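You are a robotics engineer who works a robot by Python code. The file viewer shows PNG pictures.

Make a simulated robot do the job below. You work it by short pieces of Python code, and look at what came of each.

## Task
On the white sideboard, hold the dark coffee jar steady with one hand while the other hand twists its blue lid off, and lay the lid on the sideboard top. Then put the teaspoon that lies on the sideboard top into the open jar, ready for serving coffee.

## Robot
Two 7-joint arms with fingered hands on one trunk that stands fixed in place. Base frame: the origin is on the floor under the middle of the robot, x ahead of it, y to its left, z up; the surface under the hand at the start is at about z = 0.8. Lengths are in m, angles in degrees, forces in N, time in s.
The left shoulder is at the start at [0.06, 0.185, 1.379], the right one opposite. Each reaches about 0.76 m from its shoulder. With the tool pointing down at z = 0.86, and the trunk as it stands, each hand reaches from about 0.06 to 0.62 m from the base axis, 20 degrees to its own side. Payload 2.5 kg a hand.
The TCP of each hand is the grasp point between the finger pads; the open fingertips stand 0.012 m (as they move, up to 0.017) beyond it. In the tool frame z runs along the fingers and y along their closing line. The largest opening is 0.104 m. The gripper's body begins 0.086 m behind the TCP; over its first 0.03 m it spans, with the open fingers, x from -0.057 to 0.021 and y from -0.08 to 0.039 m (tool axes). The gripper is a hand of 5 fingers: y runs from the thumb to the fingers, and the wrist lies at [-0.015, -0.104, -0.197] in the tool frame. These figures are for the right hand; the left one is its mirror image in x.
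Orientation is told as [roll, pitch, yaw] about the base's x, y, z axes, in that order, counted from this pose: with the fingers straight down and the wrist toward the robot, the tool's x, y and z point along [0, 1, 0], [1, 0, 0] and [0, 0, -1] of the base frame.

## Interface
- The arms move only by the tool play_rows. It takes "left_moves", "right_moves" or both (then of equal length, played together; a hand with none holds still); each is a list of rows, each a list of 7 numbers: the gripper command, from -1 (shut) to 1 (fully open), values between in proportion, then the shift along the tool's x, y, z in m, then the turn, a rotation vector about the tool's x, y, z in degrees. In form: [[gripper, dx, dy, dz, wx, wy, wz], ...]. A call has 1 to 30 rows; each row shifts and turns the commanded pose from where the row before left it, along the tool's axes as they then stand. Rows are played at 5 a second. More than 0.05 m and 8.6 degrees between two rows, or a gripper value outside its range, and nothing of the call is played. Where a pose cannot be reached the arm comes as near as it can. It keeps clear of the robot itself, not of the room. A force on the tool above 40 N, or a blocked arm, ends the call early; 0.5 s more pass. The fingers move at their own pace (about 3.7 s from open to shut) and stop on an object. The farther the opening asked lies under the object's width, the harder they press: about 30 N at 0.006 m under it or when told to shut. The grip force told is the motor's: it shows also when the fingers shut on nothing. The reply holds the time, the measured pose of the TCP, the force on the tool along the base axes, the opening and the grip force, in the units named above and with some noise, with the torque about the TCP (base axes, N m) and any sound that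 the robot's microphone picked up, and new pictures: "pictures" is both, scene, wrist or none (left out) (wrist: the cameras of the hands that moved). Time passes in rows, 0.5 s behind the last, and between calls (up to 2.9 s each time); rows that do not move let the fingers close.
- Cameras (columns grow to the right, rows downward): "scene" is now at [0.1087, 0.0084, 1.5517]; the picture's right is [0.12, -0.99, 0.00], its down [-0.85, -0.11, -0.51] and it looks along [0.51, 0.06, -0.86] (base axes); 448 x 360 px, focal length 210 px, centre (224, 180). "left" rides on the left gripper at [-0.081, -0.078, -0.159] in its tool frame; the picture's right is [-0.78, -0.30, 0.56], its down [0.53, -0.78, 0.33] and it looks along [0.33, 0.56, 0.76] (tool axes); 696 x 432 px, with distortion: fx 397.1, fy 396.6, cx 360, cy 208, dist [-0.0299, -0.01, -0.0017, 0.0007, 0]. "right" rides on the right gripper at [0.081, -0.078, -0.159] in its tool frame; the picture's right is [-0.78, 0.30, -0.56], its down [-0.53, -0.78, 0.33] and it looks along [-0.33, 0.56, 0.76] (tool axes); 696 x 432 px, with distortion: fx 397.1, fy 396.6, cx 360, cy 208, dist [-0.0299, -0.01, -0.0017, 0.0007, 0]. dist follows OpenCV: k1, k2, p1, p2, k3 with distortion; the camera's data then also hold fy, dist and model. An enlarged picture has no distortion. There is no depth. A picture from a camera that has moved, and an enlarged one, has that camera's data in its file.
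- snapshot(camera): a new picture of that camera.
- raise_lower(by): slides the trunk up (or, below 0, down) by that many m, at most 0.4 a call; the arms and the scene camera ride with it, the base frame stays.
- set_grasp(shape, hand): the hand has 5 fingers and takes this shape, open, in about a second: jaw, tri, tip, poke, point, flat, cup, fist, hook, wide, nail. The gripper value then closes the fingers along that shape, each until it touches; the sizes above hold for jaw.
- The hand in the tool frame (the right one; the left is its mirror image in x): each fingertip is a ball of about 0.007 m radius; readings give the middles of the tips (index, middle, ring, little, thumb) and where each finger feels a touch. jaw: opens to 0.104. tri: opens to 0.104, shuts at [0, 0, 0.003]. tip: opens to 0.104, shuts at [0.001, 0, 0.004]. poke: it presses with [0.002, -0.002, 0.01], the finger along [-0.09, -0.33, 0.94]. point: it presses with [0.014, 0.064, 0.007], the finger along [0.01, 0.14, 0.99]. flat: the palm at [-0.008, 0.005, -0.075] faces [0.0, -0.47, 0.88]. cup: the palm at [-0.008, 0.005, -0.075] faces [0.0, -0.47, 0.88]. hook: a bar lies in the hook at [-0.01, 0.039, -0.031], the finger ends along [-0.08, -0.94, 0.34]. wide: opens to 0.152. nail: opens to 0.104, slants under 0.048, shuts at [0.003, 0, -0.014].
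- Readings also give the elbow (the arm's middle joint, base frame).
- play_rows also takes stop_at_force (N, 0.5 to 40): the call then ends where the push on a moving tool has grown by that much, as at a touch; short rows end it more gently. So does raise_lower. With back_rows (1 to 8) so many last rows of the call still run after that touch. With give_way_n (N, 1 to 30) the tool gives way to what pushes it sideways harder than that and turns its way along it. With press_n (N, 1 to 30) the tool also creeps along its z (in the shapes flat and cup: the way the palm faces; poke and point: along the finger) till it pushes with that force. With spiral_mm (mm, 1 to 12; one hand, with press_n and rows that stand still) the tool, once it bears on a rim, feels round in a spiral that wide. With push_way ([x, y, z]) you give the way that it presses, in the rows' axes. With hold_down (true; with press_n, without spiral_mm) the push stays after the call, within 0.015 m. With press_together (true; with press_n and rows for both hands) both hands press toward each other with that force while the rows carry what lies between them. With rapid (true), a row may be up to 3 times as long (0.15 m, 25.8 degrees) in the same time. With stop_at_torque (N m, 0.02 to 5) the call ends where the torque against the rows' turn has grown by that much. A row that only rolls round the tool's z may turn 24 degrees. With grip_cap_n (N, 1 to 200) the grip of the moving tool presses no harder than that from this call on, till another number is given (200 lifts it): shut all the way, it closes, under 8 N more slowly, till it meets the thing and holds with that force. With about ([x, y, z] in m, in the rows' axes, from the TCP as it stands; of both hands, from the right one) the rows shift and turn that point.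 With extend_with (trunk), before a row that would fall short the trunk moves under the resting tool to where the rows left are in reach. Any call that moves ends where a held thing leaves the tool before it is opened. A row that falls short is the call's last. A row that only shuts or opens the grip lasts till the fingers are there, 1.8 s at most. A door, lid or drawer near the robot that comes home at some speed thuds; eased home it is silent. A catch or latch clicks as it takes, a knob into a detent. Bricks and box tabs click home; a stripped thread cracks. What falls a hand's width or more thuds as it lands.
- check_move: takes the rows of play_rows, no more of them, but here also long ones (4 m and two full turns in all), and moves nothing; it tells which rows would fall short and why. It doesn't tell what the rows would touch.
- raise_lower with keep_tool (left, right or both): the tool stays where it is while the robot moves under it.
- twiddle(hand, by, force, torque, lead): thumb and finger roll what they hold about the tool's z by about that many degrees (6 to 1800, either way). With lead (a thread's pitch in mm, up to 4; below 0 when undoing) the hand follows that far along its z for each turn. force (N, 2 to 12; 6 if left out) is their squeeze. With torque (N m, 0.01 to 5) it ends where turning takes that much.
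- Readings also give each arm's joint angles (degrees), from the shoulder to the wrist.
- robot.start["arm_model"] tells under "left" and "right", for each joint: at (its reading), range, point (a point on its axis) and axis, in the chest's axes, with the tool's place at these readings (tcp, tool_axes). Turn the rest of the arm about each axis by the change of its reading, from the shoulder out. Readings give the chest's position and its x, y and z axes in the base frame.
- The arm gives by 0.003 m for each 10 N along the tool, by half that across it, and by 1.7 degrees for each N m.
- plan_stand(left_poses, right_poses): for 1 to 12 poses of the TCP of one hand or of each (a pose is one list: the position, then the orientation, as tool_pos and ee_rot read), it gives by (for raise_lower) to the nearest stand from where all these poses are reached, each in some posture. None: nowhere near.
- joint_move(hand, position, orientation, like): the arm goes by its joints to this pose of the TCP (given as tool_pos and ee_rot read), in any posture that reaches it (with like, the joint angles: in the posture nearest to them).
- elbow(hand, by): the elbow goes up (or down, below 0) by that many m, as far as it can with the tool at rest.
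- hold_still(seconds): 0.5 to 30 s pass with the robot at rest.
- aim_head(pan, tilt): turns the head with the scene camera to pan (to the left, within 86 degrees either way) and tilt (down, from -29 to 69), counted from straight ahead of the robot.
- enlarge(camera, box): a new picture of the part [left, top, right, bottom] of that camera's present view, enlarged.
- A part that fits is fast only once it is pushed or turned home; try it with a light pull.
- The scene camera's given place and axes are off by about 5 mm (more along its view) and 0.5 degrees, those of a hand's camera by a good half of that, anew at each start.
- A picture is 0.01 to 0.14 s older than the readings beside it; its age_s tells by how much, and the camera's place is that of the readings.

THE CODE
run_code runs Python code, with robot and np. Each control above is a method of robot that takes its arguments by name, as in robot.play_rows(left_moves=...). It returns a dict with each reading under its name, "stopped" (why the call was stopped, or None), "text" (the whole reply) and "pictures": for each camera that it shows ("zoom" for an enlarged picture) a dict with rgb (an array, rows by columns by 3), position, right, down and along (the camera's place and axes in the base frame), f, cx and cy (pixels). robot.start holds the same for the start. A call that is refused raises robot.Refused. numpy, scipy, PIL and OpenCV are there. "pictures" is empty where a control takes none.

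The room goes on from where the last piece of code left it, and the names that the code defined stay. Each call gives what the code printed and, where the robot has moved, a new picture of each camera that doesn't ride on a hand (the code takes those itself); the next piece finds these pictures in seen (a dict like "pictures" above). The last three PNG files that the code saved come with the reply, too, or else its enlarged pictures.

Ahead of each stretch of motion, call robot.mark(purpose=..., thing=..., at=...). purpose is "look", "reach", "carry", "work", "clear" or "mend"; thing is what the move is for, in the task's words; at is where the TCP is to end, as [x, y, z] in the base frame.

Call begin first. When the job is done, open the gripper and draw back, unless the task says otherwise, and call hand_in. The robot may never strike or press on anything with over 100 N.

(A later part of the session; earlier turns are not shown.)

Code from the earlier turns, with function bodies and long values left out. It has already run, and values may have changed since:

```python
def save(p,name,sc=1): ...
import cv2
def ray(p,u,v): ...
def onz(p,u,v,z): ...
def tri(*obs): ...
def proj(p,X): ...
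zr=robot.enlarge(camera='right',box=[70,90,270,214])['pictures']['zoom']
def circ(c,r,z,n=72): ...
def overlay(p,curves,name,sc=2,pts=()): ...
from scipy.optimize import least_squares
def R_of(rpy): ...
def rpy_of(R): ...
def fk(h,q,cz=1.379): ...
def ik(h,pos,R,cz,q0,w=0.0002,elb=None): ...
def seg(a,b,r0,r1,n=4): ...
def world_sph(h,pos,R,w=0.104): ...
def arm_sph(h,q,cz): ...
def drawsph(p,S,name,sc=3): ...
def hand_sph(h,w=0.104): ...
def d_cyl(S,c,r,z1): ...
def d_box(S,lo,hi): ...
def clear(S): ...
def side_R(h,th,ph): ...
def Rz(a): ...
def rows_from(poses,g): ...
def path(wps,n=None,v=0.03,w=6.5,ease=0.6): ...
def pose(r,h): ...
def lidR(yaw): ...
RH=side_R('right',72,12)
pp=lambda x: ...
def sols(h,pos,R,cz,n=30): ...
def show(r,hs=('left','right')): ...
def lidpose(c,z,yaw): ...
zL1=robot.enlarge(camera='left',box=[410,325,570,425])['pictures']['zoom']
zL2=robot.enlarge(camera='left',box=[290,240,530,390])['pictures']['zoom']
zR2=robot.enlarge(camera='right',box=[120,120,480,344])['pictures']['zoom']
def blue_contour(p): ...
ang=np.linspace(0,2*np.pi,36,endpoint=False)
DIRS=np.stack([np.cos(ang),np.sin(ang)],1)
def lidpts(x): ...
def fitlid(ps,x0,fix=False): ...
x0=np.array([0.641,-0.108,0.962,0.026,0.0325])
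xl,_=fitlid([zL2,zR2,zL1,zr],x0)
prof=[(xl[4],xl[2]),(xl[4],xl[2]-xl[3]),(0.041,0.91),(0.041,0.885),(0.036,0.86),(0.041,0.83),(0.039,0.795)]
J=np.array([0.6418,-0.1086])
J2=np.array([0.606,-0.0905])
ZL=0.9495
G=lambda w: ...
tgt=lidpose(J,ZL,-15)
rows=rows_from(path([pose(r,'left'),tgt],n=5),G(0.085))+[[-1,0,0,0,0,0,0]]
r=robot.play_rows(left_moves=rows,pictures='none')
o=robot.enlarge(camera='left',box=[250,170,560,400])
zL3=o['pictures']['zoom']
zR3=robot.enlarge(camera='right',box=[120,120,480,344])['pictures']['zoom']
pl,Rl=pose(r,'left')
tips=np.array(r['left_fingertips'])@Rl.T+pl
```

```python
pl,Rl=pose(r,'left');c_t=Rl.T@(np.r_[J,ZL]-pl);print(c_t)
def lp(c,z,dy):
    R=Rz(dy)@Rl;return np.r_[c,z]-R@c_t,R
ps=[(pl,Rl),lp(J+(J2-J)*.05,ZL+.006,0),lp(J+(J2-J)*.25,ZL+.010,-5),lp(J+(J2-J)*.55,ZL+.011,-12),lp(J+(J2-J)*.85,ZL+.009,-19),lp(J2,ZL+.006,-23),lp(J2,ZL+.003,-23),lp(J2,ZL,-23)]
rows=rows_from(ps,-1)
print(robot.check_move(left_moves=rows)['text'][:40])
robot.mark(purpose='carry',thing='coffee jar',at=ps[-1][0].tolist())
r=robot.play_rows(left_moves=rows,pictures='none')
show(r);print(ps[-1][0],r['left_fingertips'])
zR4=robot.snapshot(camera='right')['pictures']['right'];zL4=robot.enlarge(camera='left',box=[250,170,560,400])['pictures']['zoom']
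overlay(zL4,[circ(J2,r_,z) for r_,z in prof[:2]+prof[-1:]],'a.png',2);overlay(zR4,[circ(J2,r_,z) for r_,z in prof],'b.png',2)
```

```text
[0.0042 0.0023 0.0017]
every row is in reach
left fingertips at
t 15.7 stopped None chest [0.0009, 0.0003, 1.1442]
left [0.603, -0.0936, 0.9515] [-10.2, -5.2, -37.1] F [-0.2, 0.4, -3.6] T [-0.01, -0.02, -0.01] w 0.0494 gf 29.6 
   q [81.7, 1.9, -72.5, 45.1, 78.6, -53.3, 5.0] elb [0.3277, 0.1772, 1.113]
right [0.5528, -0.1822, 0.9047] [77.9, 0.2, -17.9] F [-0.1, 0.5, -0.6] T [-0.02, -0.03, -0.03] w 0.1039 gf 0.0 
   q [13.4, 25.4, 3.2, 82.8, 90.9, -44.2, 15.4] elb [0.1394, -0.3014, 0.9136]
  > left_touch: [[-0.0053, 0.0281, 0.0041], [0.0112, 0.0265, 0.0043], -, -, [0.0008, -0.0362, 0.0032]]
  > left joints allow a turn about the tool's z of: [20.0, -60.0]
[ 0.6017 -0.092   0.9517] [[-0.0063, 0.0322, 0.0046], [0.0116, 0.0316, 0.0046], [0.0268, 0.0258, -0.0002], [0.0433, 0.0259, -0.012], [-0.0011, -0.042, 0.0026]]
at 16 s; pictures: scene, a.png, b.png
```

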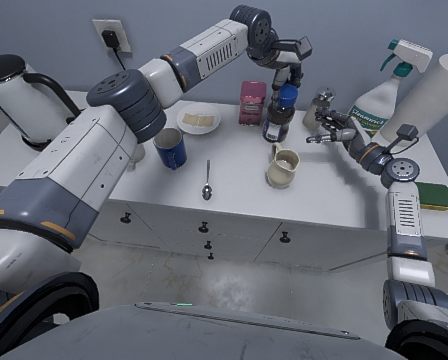

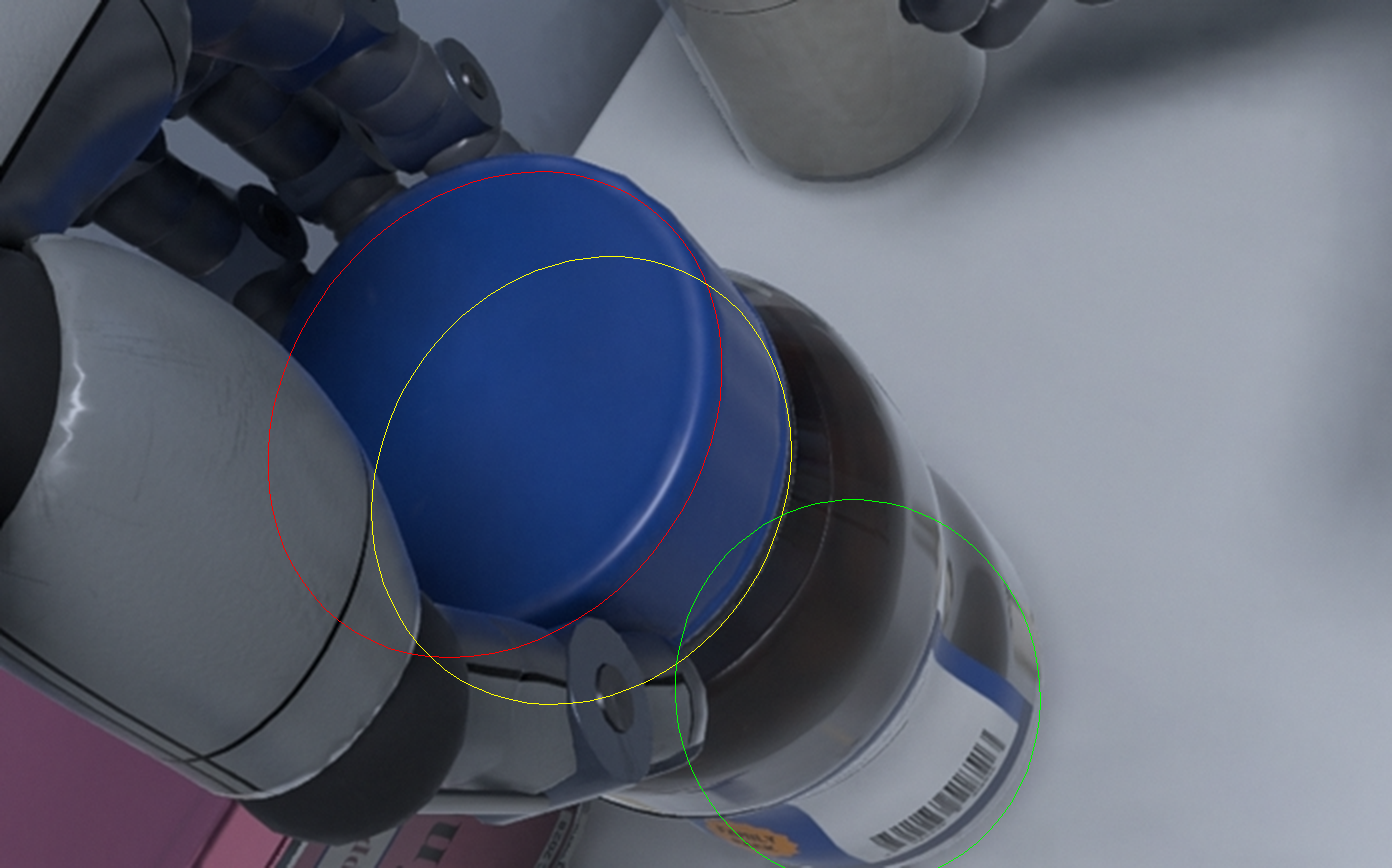

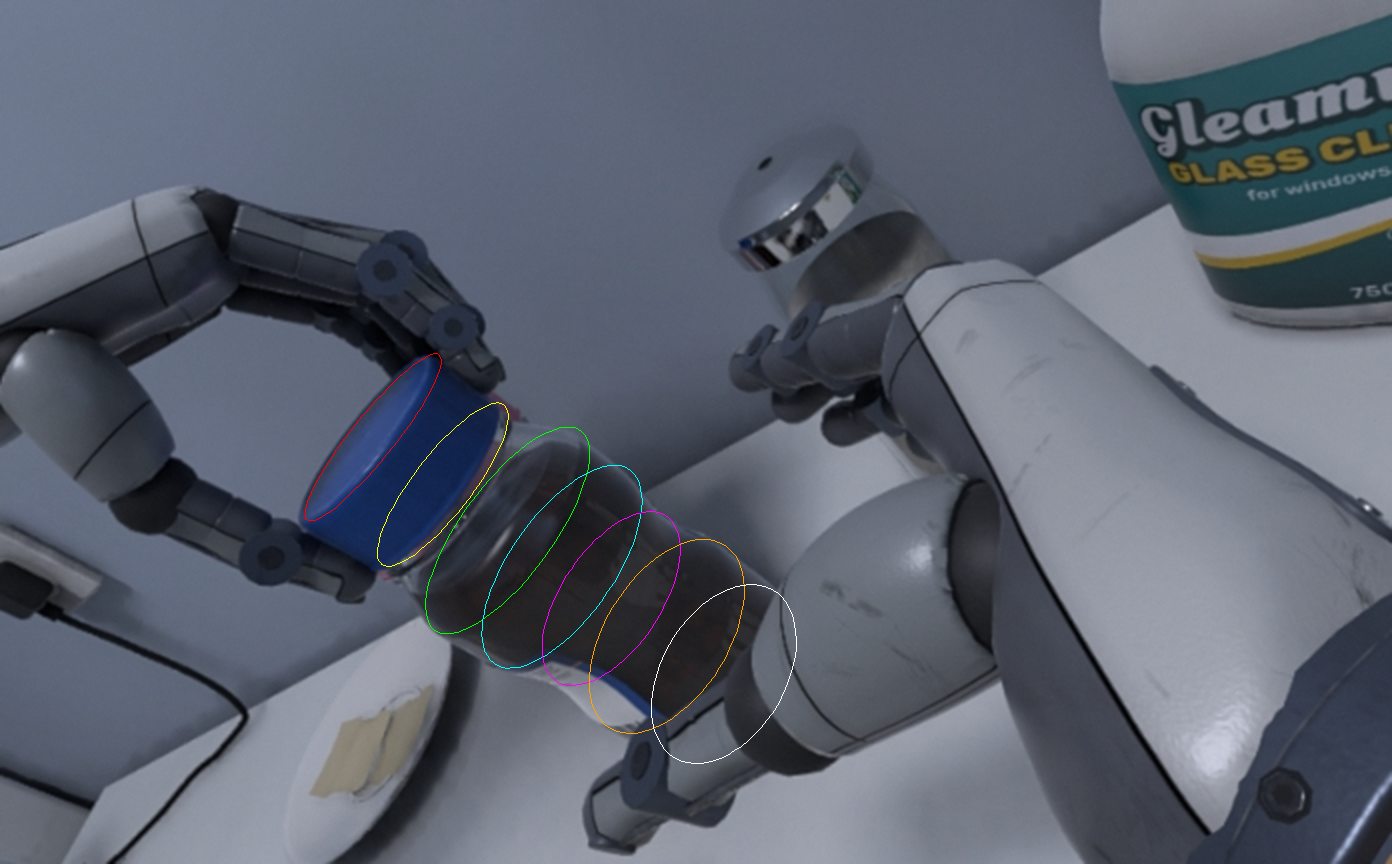

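```python
zh=np.r_[RH[:2,2]/np.linalg.norm(RH[:2,2]),0]
HP=np.r_[J2,0.859]+0.003*zh
ps=path([pose(r,'right'),(HP-0.05*zh+[0,0,0.011]-0.002*RH[:,1],RH),(HP,RH)],n=9)
ok=True
for p_,R_ in ps:
    S=world_sph('right',p_,R_);c=clear(S);dj=d_cyl(S,J2,0.041,0.92).min()
    print(p_,{k:v for k,v in c.items() if v<0.04},round(dj,4));ok&=min(c.values())>0.012 and dj>0.002
rr=rows_from(ps,1)
pl2,Rl2=pose(r,'left')
lr=rows_from([(pl2-[0,0,0.0016*min(i,3)/3],Rl2) for i in range(len(ps))],-1)
t=robot.check_move(left_moves=lr,right_moves=rr)['text'];print(t[:200])
if ok and t.startswith('every'):
    robot.mark(purpose='reach',thing='coffee jar',at=HP.tolist())
    r=robot.play_rows(left_moves=lr,right_moves=rr,pictures='none');show(r)
    zR4=robot.snapshot(camera='right')['pictures']['right'];zL4=robot.snapshot(camera='left')['pictures']['left']
    overlay(zL4,[circ(J2,r_,z) for r_,z in prof[4:5]],'a.png',2);overlay(zR4,[circ(J2,r_,z) for r_,z in prof],'b.png',2)
```

```text
[ 0.5528 -0.1822  0.9047] {'shaker': 0.029, 'jug': 0.039} 0.0579
[ 0.5577 -0.1777  0.8996] {'shaker': 0.025, 'jug': 0.039} 0.0538
[ 0.5649 -0.1703  0.8923] {'shaker': 0.019} 0.0474
[ 0.5733 -0.1604  0.8841] {'shaker': 0.014} 0.0396
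[ 0.5817 -0.1483  0.8763] {'shaker': 0.01, 'jug': 0.034, 'top': 0.037} 0.0312
[ 0.5894 -0.1349  0.8701] {'shaker': 0.008, 'jug': 0.03, 'top': 0.031} 0.0235
[ 0.5959 -0.1209  0.8655] {'shaker': 0.012, 'jug': 0.028, 'top': 0.026} 0.0171
[ 0.6011 -0.1072  0.862 ] {'shaker': 0.016, 'jug': 0.03, 'top': 0.023} 0.013
[ 0.6048 -0.0955  0.8599] {'shaker': 0.023, 'jug': 0.031, 'top': 0.021} 0.0081
[ 0.6069 -0.0876  0.859 ] {'shaker': 0.028, 'jug': 0.032, 'top': 0.02} 0.0039
every row is in reach
left fingertips at the last pose, as now bent (base frame): [[0.625, -0.118, 0.949], [0.635, -0.104, 0.946], [0.639, -0.088, 0.947], [0.65, -0.074, 0.956], [0.57, -0.07, 0.943]]
at 16 s; pictures: scene
```

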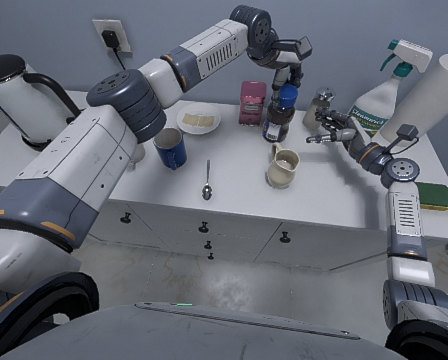

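```python
ps=path([pose(r,'right'),(HP-0.052*zh+[0,0,0.011]-0.013*RH[:,1],RH),(HP-0.018*zh+[0,0,0.002]-0.004*RH[:,1],RH),(HP,RH)],n=9)
ok=True
for p_,R_ in ps:
    S=world_sph('right',p_,R_);c=clear(S);dj=d_cyl(S,J2,0.041,0.92).min()
    print(p_,{k:v for k,v in c.items() if v<0.04},round(dj,4));ok&=min(c.values())>0.012 and dj>0.002
rr=rows_from(ps,1)
t=robot.check_move(left_moves=lr,right_moves=rr)['text'];print(t[:22])
if ok and t.startswith('every'):
    robot.mark(purpose='reach',thing='coffee jar',at=HP.tolist())
    r=robot.play_rows(left_moves=lr,right_moves=rr,pictures='none');show(r)
    zR4=robot.snapshot(camera='right')['pictures']['right'];zL4=robot.snapshot(camera='left')['pictures']['left']
    overlay(zL4,[circ(J2,r_,z) for r_,z in prof[4:5]],'a.png',2);overlay(zR4,[circ(J2,r_,z) for r_,z in prof],'b.png',2)
```

```text
[ 0.5528 -0.1822  0.9047] {'shaker': 0.029, 'jug': 0.039} 0.0579
[ 0.5553 -0.1766  0.8993] {'shaker': 0.027, 'jug': 0.037} 0.0525
[ 0.5595 -0.1679  0.8916] {'shaker': 0.025, 'jug': 0.035} 0.0442
[ 0.5653 -0.1567  0.8831] {'shaker': 0.023, 'jug': 0.035} 0.0341
[ 0.5723 -0.1439  0.8752] {'shaker': 0.02, 'jug': 0.026, 'top': 0.036} 0.0237
[ 0.5801 -0.1304  0.8689] {'shaker': 0.018, 'jug': 0.02, 'top': 0.03} 0.0147
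[ 0.5888 -0.1169  0.8642] {'shaker': 0.02, 'jug': 0.02, 'top': 0.025} 0.0092
[ 0.5969 -0.1046  0.8612] {'shaker': 0.021, 'jug': 0.025, 'top': 0.022} 0.008
[ 0.603  -0.0944  0.8596] {'shaker': 0.025, 'jug': 0.029, 'top': 0.021} 0.0094
[ 0.6069 -0.0876  0.859 ] {'shaker': 0.028, 'jug': 0.032, 'top': 0.02} 0.0039
every row is in reach

t 18.0 stopped None chest [0.0001, 0.0004, 1.1437]
left [0.6026, -0.0932, 0.951] [-10.1, -5.0, -37.0] F [-0.1, -1.7, 2.2] T [-0.01, 0.0, 0.05] w 0.0494 gf 30.3 
   q [81.8, 1.9, -72.5, 45.2, 78.5, -53.5, 5.2] elb [0.3287, 0.173, 1.1125]
right [0.6073, -0.0877, 0.8594] [78.1, -0.2, -17.7] F [0.7, 1.0, -0.1] T [0.01, 0.01, -0.03] w 0.1039 gf 0.0 
   q [24.6, 12.0, -6.0, 64.3, 89.7, -35.0, 2.9] elb [0.1907, -0.2401, 0.9112]
  > left_touch: [[-0.0046, 0.0277, 0.0041], [0.0103, 0.0269, 0.0042], -, -, [0.0004, -0.0365, 0.0025]]
  > left joints allow a turn about the tool's z of: [20.0, -60.0]
  > right joints allow a turn about the tool's z of: [0.0, 0.0]
at 18 s; pictures: scene, a.png, b.png
```

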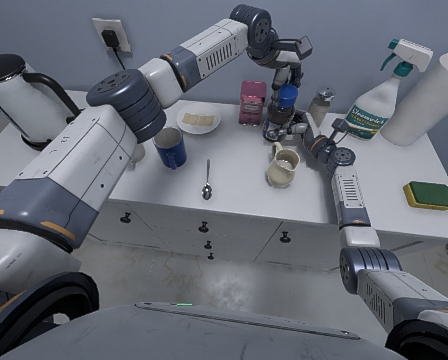

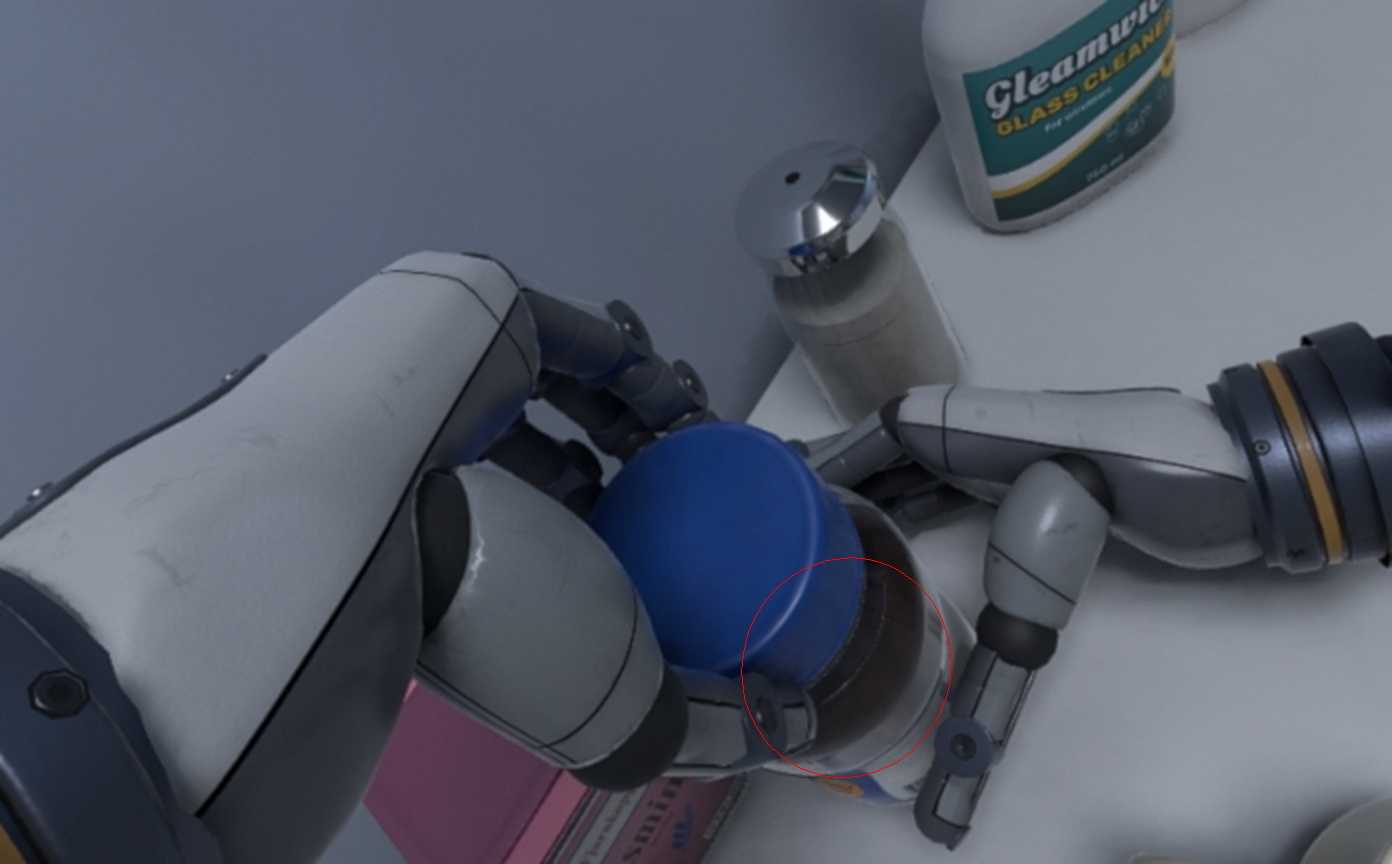

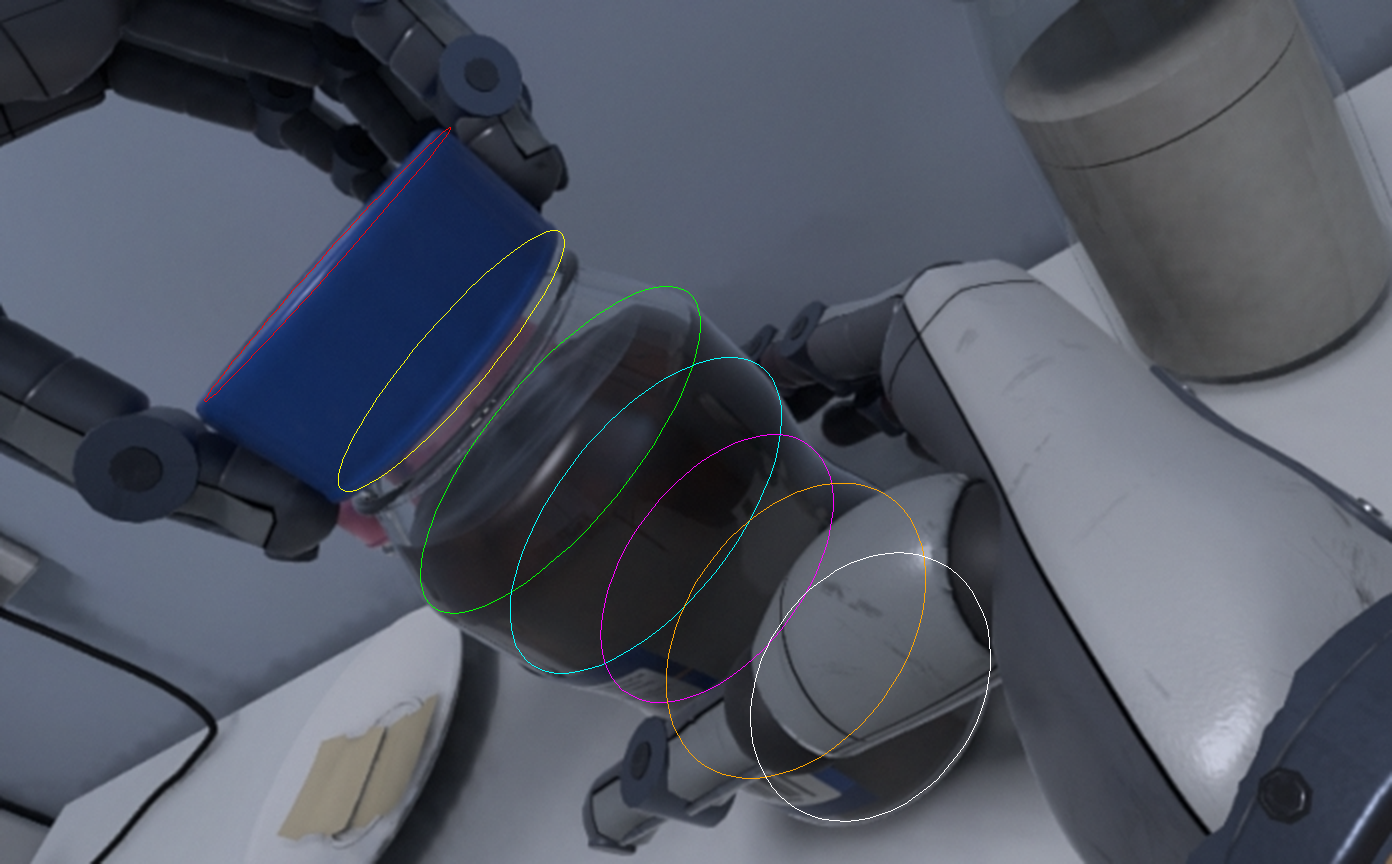

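```python
robot.mark(purpose='reach',thing='coffee jar',at=HP.tolist())
r=robot.play_rows(right_moves=[[-1,0,0,0,0,0,0]]*2,pictures='none');show(r)
def twist_poses(p0,R0,c,ang,n,rise=0.0,ease=0.4):
    u=np.linspace(0,1,n+1);u=(1-ease)*u+ease*(3*u**2-2*u**3);c3=np.r_[c[:2],0]
    return [(c3+Rz(ang*t)@(p0-c3)+[0,0,rise*t],Rz(ang*t)@R0) for t in u]
pl2,Rl2=pose(r,'left');cc=(pl2+Rl2@c_t)[:2];print(cc)
for a in (80,76,72,68,64):
    ps=twist_poses(pl2,Rl2,cc,a,12,0.001);rows=rows_from(ps,-1)
    wd=np.linalg.norm(ps[-1][0]+ps[-1][1]@[0.015,-0.104,-0.197]-[0.06,0.185,1.144])
    t=robot.check_move(left_moves=rows)['text'];print(a,round(wd,4),t[:150].split('\n')[0])
zR5=robot.snapshot(camera='right')['pictures']['right'];save(zR5,'b.png',2)
```

```text
t 20.6 stopped None chest [0.0001, 0.0004, 1.1437]
left [0.6031, -0.093, 0.9517] [-10.1, -5.0, -37.0] F [0.8, -2.9, 1.8] T [0.02, 0.01, 0.0] w 0.0487 gf 30.1 
   q [81.8, 1.8, -72.4, 45.0, 78.5, -53.5, 5.1] elb [0.3293, 0.1739, 1.1098]
right [0.6069, -0.0874, 0.8596] [78.1, -0.6, -17.9] F [-0.5, 1.0, 0.3] T [-0.15, -0.22, -0.04] w 0.0614 gf 30.2 
   q [24.4, 11.9, -5.9, 64.5, 89.7, -34.9, 2.4] elb [0.1869, -0.242, 0.9099]
  > left_mean force: [0.25, -1.59, 1.87]
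  > left_touch: [[-0.0065, 0.028, 0.0042], [0.0103, 0.0282, 0.0033], -, -, [-0.0011, -0.0361, 0.0033]]
  > right_mean force: [-0.1, 0.37, 0.15]
  > right_touch: [[0.0056, 0.0284, 0.0029], [-0.0114, 0.0322, 0.0029], [-0.0274, 0.0351, -0.0006], [-0.0418, 0.031, -0.0113], [0.0004, -0.0412, -0.0054]]
  > right joints allow a turn about the tool's z of: [0.0, 0.0]
[ 0.6074 -0.0915]
80 0.5376 left hand would fall short: row 12 (row 12: joint 2 at its end (1 is at the shoulder); short by 0.001 m and 4.0 degrees; no clear posture reaches the 
76 0.5298 every row is in reach
72 0.5225 every row is in reach
68 0.5156 every row is in reach
64 0.5093 every row is in reach
at 21 s; pictures: scene, b.png
```

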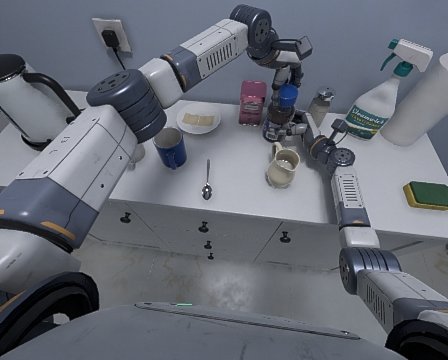

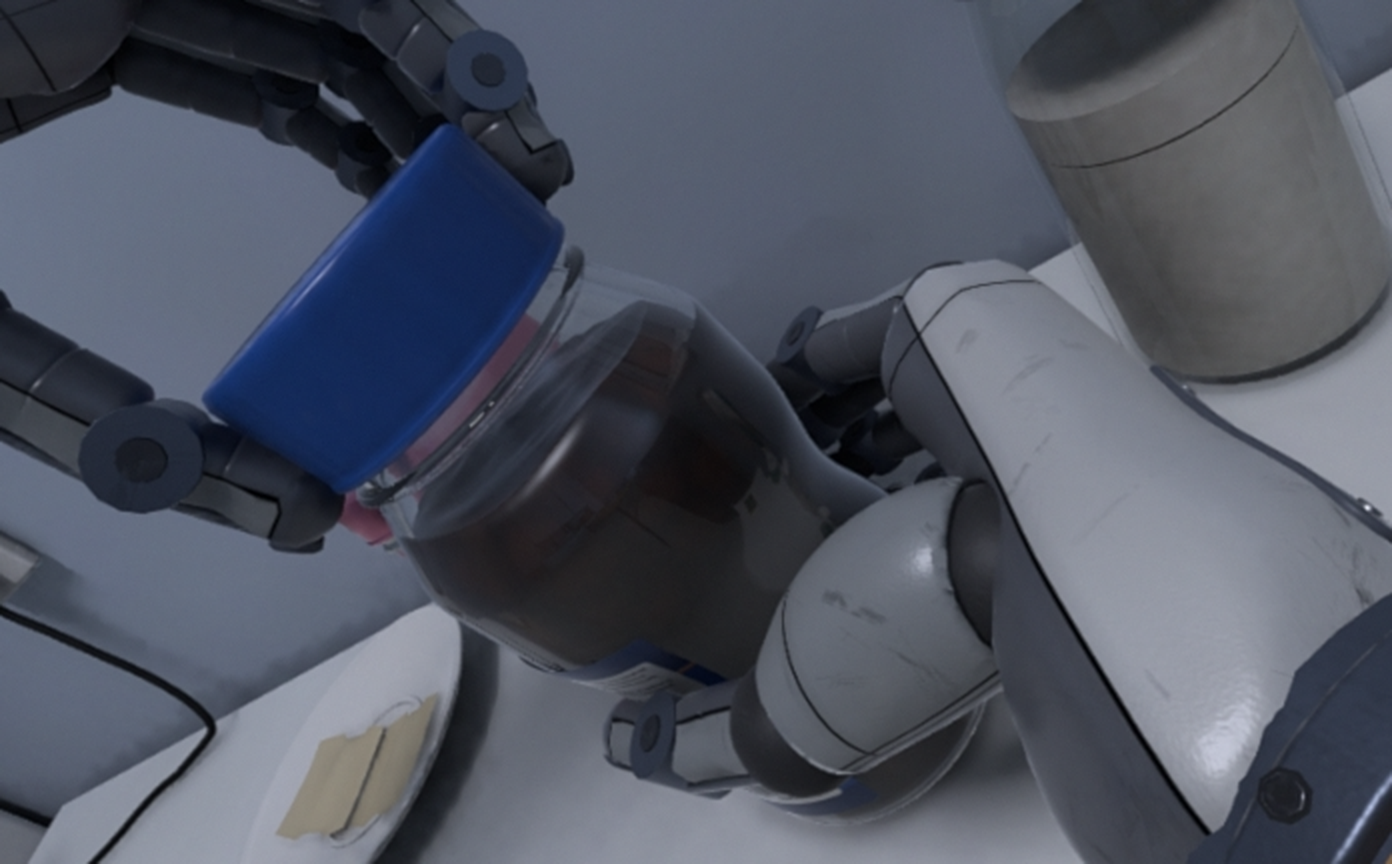

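```python
ps=twist_poses(pl2,Rl2,cc,72,13,0.001,0.5);rows=rows_from(ps,-1)
robot.mark(purpose='work',thing='blue lid',at=ps[-1][0].tolist())
r=robot.play_rows(left_moves=rows,pictures='none');show(r);print(ps[-1][0])
zR6=robot.snapshot(camera='right')['pictures']['right'];save(zR6,'b.png',2)
zL6=robot.enlarge(camera='left',box=[250,170,560,400])['pictures']['zoom'];save(zL6,'a.png',2)
```

```text
t 23.8 stopped None chest [0.0, 0.0006, 1.144]
left [0.607, -0.0951, 0.9523] [-9.7, -5.0, 35.0] F [-1.6, 1.2, 1.5] T [-0.07, 0.14, -0.1] w 0.0467 gf 29.8 
   q [87.2, -22.3, -85.0, 28.8, 41.7, -80.1, 92.4] elb [0.3018, 0.0609, 1.1322]
right [0.6075, -0.0904, 0.8592] [78.3, -0.3, -18.0] F [3.7, -2.1, 1.0] T [0.08, 0.05, 0.13] w 0.0582 gf 30.2 
   q [24.6, 12.1, -6.0, 64.3, 89.6, -35.0, 3.3] elb [0.1879, -0.2411, 0.9122]
  > left_touch: [[-0.005, 0.0281, 0.0041], [0.0093, 0.027, 0.0043], [0.0232, 0.0185, -0.0001], -, [0.0009, -0.0379, 0.0032]]
  > right_touch: [[0.0051, 0.0288, 0.0033], [-0.0116, 0.0325, 0.003], [-0.0285, 0.0346, -0.0007], [-0.0423, 0.0323, -0.0112], [0.0, -0.039, -0.0049]]
  > left joints allow a turn about the tool's z of: [110.0, 0.0]
[ 0.6076 -0.0961  0.9527]
at 24 s; pictures: scene, b.png, a.png
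```

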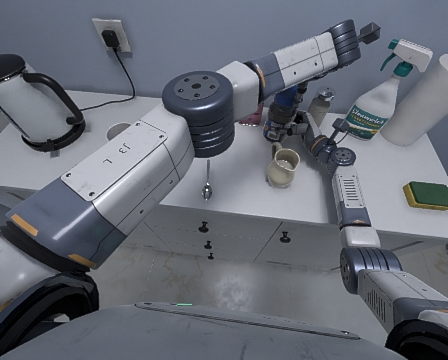

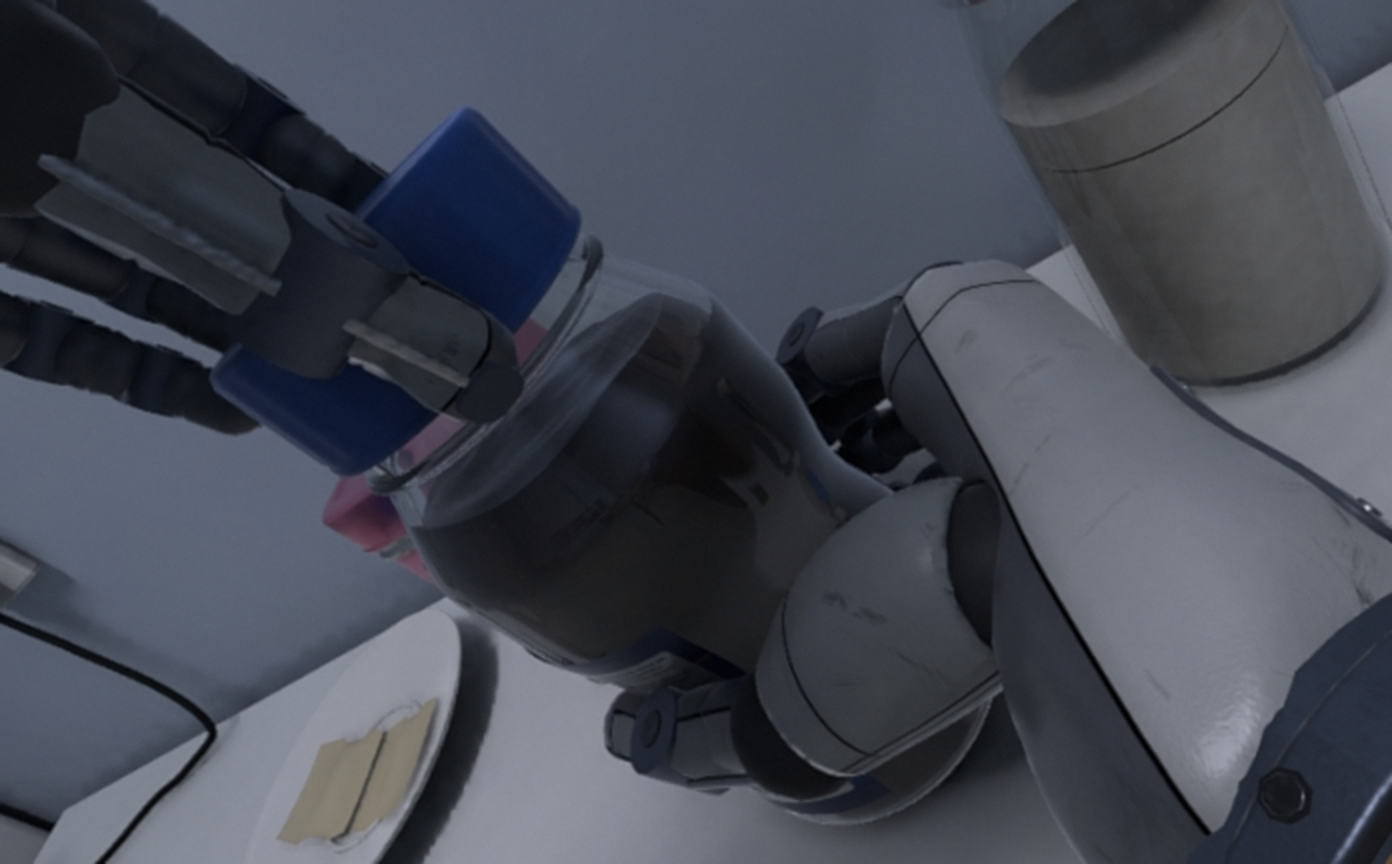

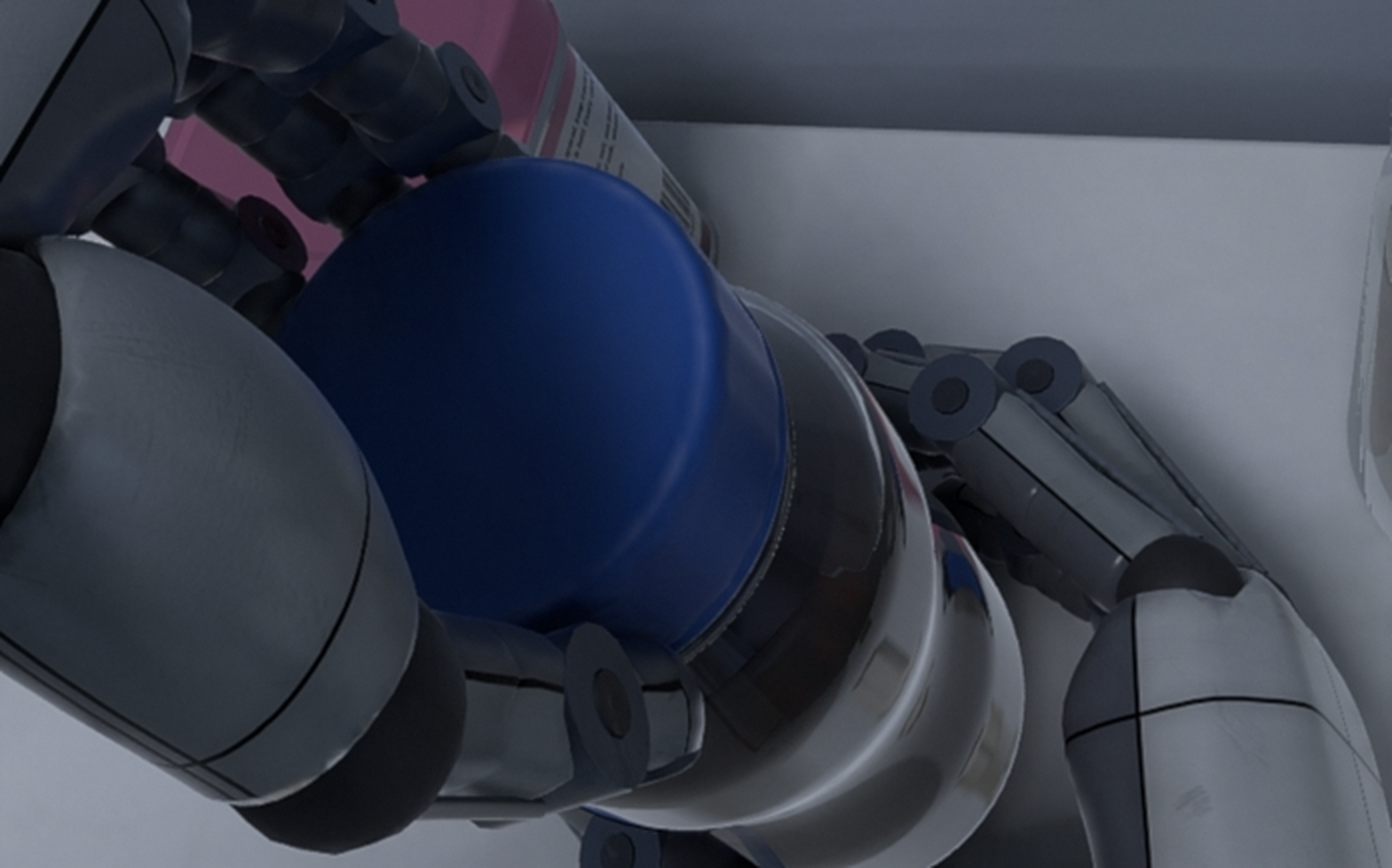

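```python
def wdist(x):return np.linalg.norm(x[0]+x[1]@[0.015,-0.104,-0.197]-[0.06,0.185,1.144])
pl3,Rl3=ps[-1]
for a in (80,84,88,92,96):print(a,wdist(twist_poses(pl3,Rl3,cc,-a,2)[-1]))
A=max(a for a in (80,84,88,92,96) if wdist(twist_poses(pl3,Rl3,cc,-a,2)[-1])<0.526)
def stroke(p0,R0,back,fwd,up=0.0,rise=0.0012):
    b=twist_poses(p0,R0,cc,-back,int(np.ceil(back/7.2)),up,0.3)
    f=twist_poses(*b[-1],cc,fwd,int(np.ceil(fwd/7.0)),rise,0.35)
    rows=[[G(0.08),0,0,0,0,0,0]]+rows_from(b,G(0.08))+[[G(0.05),0,0,0,0,0,0]]+rows_from(f,G(0.05))
    return rows,f[-1]
rows,end=stroke(pl3,Rl3,A,A,up=0.001);print(A,len(rows))
t=robot.check_move(left_moves=rows)['text'];print(t.split('\n')[0])
if t.startswith('every'):
    robot.mark(purpose='work',thing='blue lid',at=end[0].tolist())
    r=robot.play_rows(left_moves=rows,pictures='none');show(r);print(end[0])
    zR7=robot.snapshot(camera='right')['pictures']['right'];save(zR7,'b.png',2)
    zL7=robot.enlarge(camera='left',box=[250,170,560,400])['pictures']['zoom'];save(zL7,'a.png',2)
```

```text
80 0.5173875078170326
84 0.5243802298677539
88 0.5318234673877416
92 0.53966309620587
96 0.5478447517953098
84 26
every row is in reach
t 32.3 stopped None chest [-0.0003, 0.0007, 1.1436]
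left [0.6044, -0.0981, 0.9531] [-9.7, -4.2, 34.3] F [-9.3, 2.4, 2.5] T [-0.12, 0.27, -0.1] w 0.0537 gf 22.0 
   q [90.0, -21.6, -93.0, 30.0, 51.3, -78.4, 93.7] elb [0.3031, 0.0665, 1.1416]
right [0.6083, -0.0899, 0.8593] [78.3, 0.5, -18.1] F [8.0, -2.8, 1.2] T [0.24, 0.39, 0.14] w 0.0578 gf 29.7 
   q [25.1, 12.3, -6.3, 64.0, 89.2, -35.0, 4.5] elb [0.1909, -0.2408, 0.9121]
  > left_touch: [[-0.0049, 0.033, 0.0027], [0.0115, 0.0303, 0.0041], -, -, [0.0002, -0.0333, 0.0031]]
  > right_touch: [[0.0049, 0.0283, 0.0029], [-0.012, 0.032, 0.0034], [-0.0287, 0.0362, -0.0013], [-0.0423, 0.0315, -0.0108], [-0.0005, -0.0385, -0.0038]]
  > left joints allow a turn about the tool's z of: [110.0, 0.0]
[ 0.6076 -0.0961  0.9549]
at 32 s; pictures: scene, b.png, a.png
```

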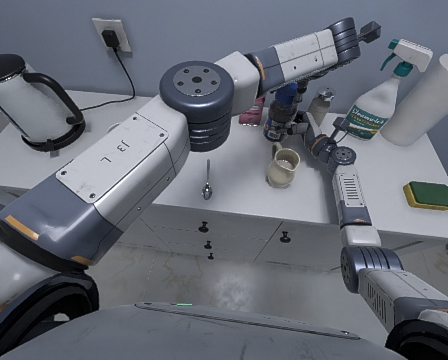

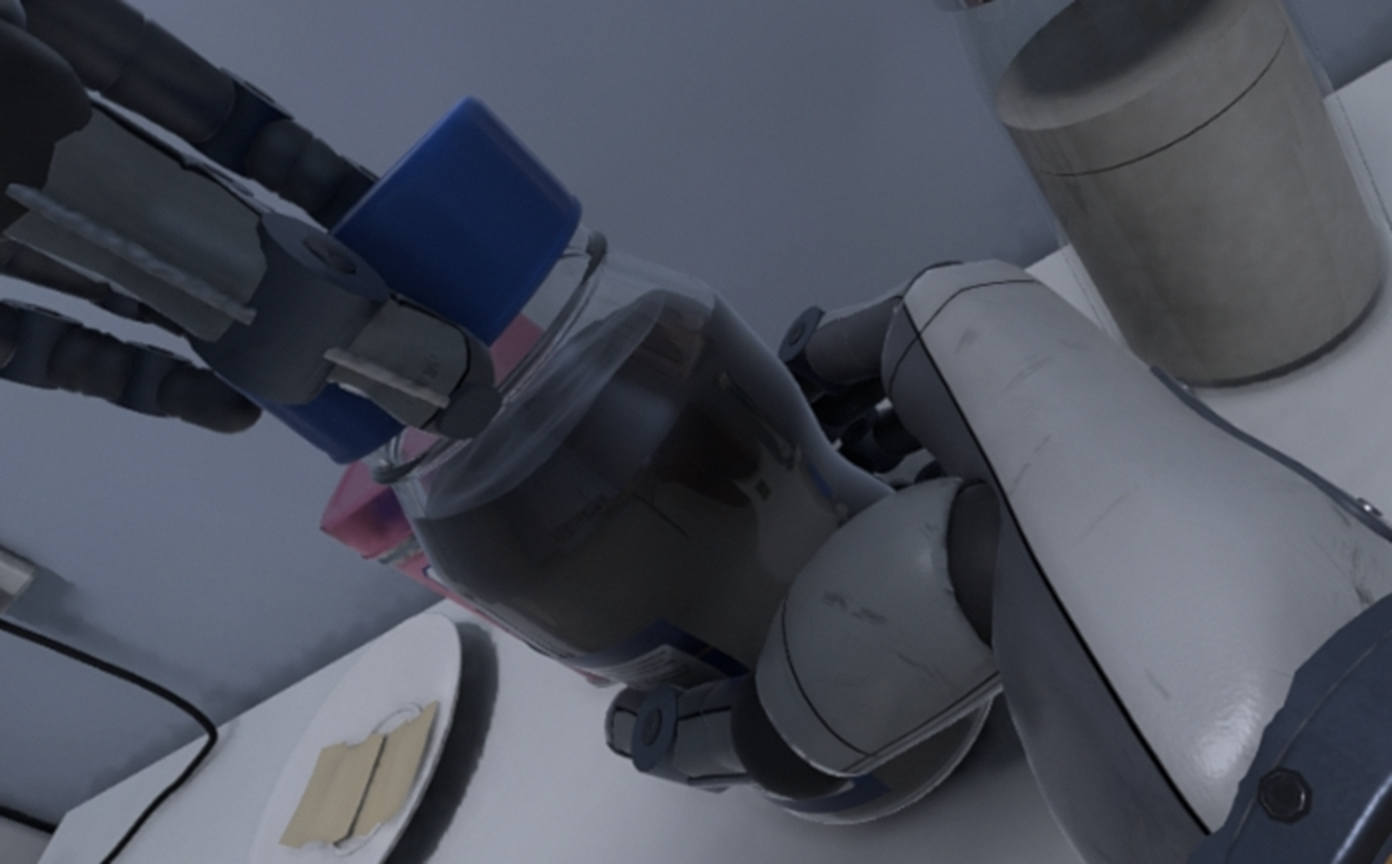

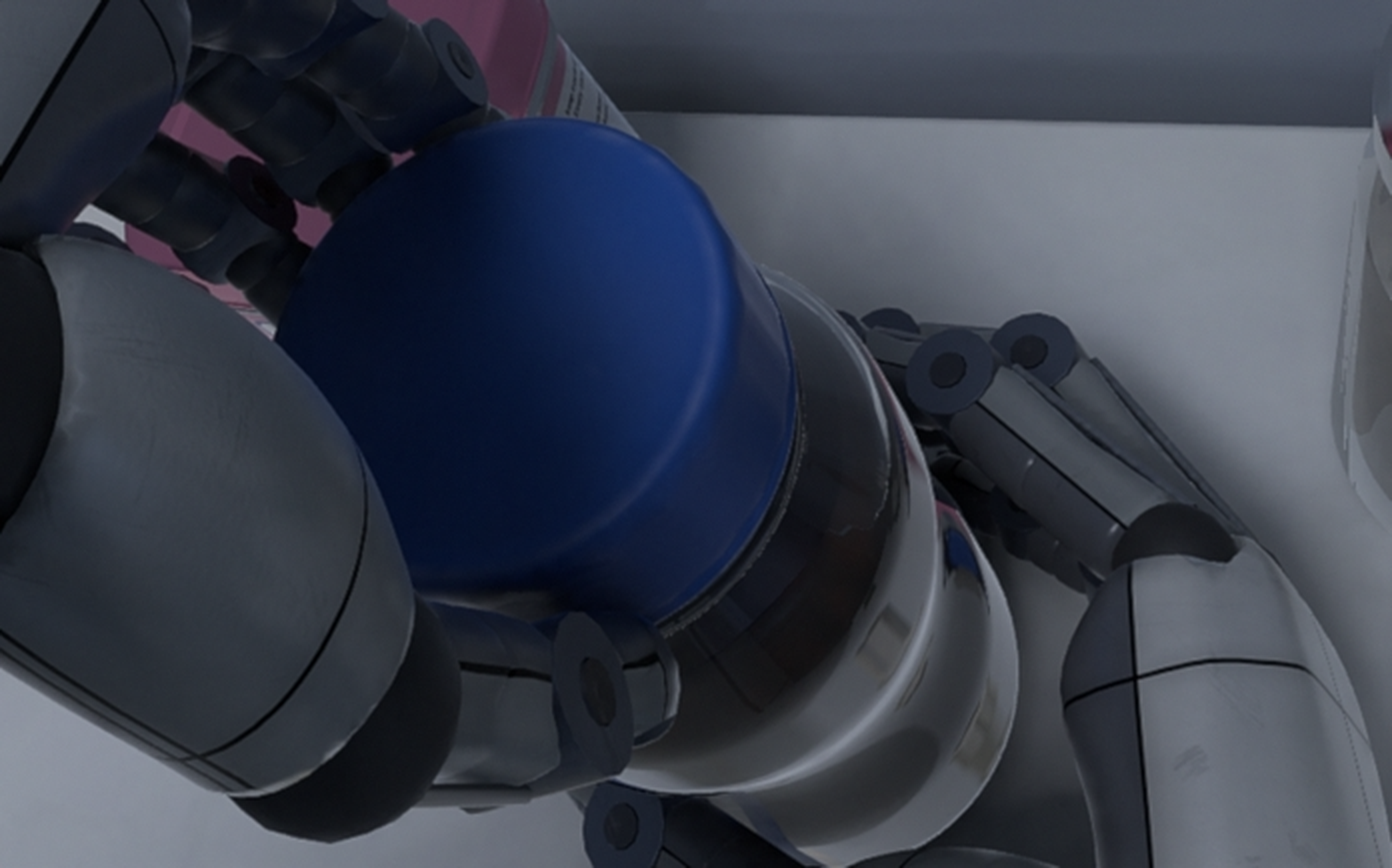

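```python
def lid_xy(p,ztop,x0):
    C=blue_contour(p);a=np.radians(np.arange(-150,-35,5));D=np.stack([np.cos(a),np.sin(a)],1);sup=(C@D.T).max(0)
    f=lambda x:(proj(p,lidpts(np.r_[x,ztop,0.02,0.0318]))@D.T).max(0)-sup
    o=least_squares(f,x0,loss='cauchy',x_scale=0.001,diff_step=1e-4);return o.x,np.median(np.abs(o.fun))
for q,z in((zL3,.9634),(zL4,.964),(zL6,.9645),(zL7,.966)):print(lid_xy(q,z,cc if q is not zL3 else J))
cm,_=lid_xy(zL7,.966,cc)
p0,R0_=pose(r,'left');print(R0_.T@(np.r_[cm,0.951]-p0))
cc=cm+[-0.002,0.0005]
b=twist_poses(p0,R0_,cc,-83,12,0,0.3)
want=np.r_[cc,ZL+0.004]-b[-1][1]@np.array([0.004,0.003,0.0017]);dv=want-b[-1][0];print(dv,wdist((want,b[-1][1])))
b=[(x[0]+dv*i/12,x[1]) for i,x in enumerate(b)]
rows=[[G(0.08),0,0,0,0,0,0]]+rows_from(b,G(0.08))
t=robot.check_move(left_moves=rows)['text'];print(t.split('\n')[0])
if t.startswith('every') and np.linalg.norm(dv)<0.007:
    robot.mark(purpose='work',thing='blue lid',at=b[-1][0].tolist())
    r=robot.play_rows(left_moves=rows,pictures='none');show(r);print(b[-1][0])
    zR8=robot.snapshot(camera='right')['pictures']['right']
    zL8=robot.enlarge(camera='left',box=[250,170,560,400])['pictures']['zoom']
    cm,e=lid_xy(zL8,.966,cc);p0,R0_=pose(r,'left');print(cm,e,R0_.T@(np.r_[cm,0.953]-p0))
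    overlay(zL8,[circ(cm,.0318,.9655),circ(cm,.0318,.9395)],'a.png',2);overlay(zR8,[circ(cm,.0318,.966),circ(cm,.0318,.9395)],'b.png',2)
```

```text
(array([ 0.6465, -0.1092]), np.float64(82.06923438251872))
(array([ 0.6191, -0.094 ]), np.float64(9.999782233677394))
(array([ 0.6339, -0.0314]), np.float64(3.7926378687380975))
(array([ 0.6122, -0.0933]), np.float64(70.64058861204917))
[-0.      0.009   0.0028]
[ 0.0011 -0.0052  0.0025] 0.5278714920882418
every row is in reach
t 36.9 stopped None chest [-0.0001, 0.0004, 1.1432]
left [0.6084, -0.0911, 0.9561] [-8.8, -4.8, -48.7] F [0.0, -1.1, 0.7] T [-0.04, -0.02, 0.01] w 0.08 gf 0.1 
   q [85.4, -6.5, -70.0, 23.5, 93.5, -57.9, -23.8] elb [0.3256, 0.139, 1.13]
right [0.6072, -0.0892, 0.8592] [78.0, 0.2, -18.0] F [-0.9, -0.1, 3.2] T [0.04, 0.17, 0.01] w 0.0584 gf 30.6 
   q [24.6, 12.3, -6.4, 64.8, 88.9, -34.8, 4.4] elb [0.1874, -0.2407, 0.9119]
  > right_touch: [[0.0064, 0.0275, 0.0031], [-0.0119, 0.0319, 0.0027], [-0.0283, 0.0362, -0.0006], [-0.0423, 0.0341, -0.0108], [-0.0012, -0.0396, -0.0057]]
  > left joints allow a turn about the tool's z of: [0.0, -70.0]
[ 0.6054 -0.0929  0.9556]
[ 0.6082 -0.099 ] 0.996855863594277 [-0.0048  0.0055  0.0044]
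at 37 s; pictures: scene, a.png, b.png
```

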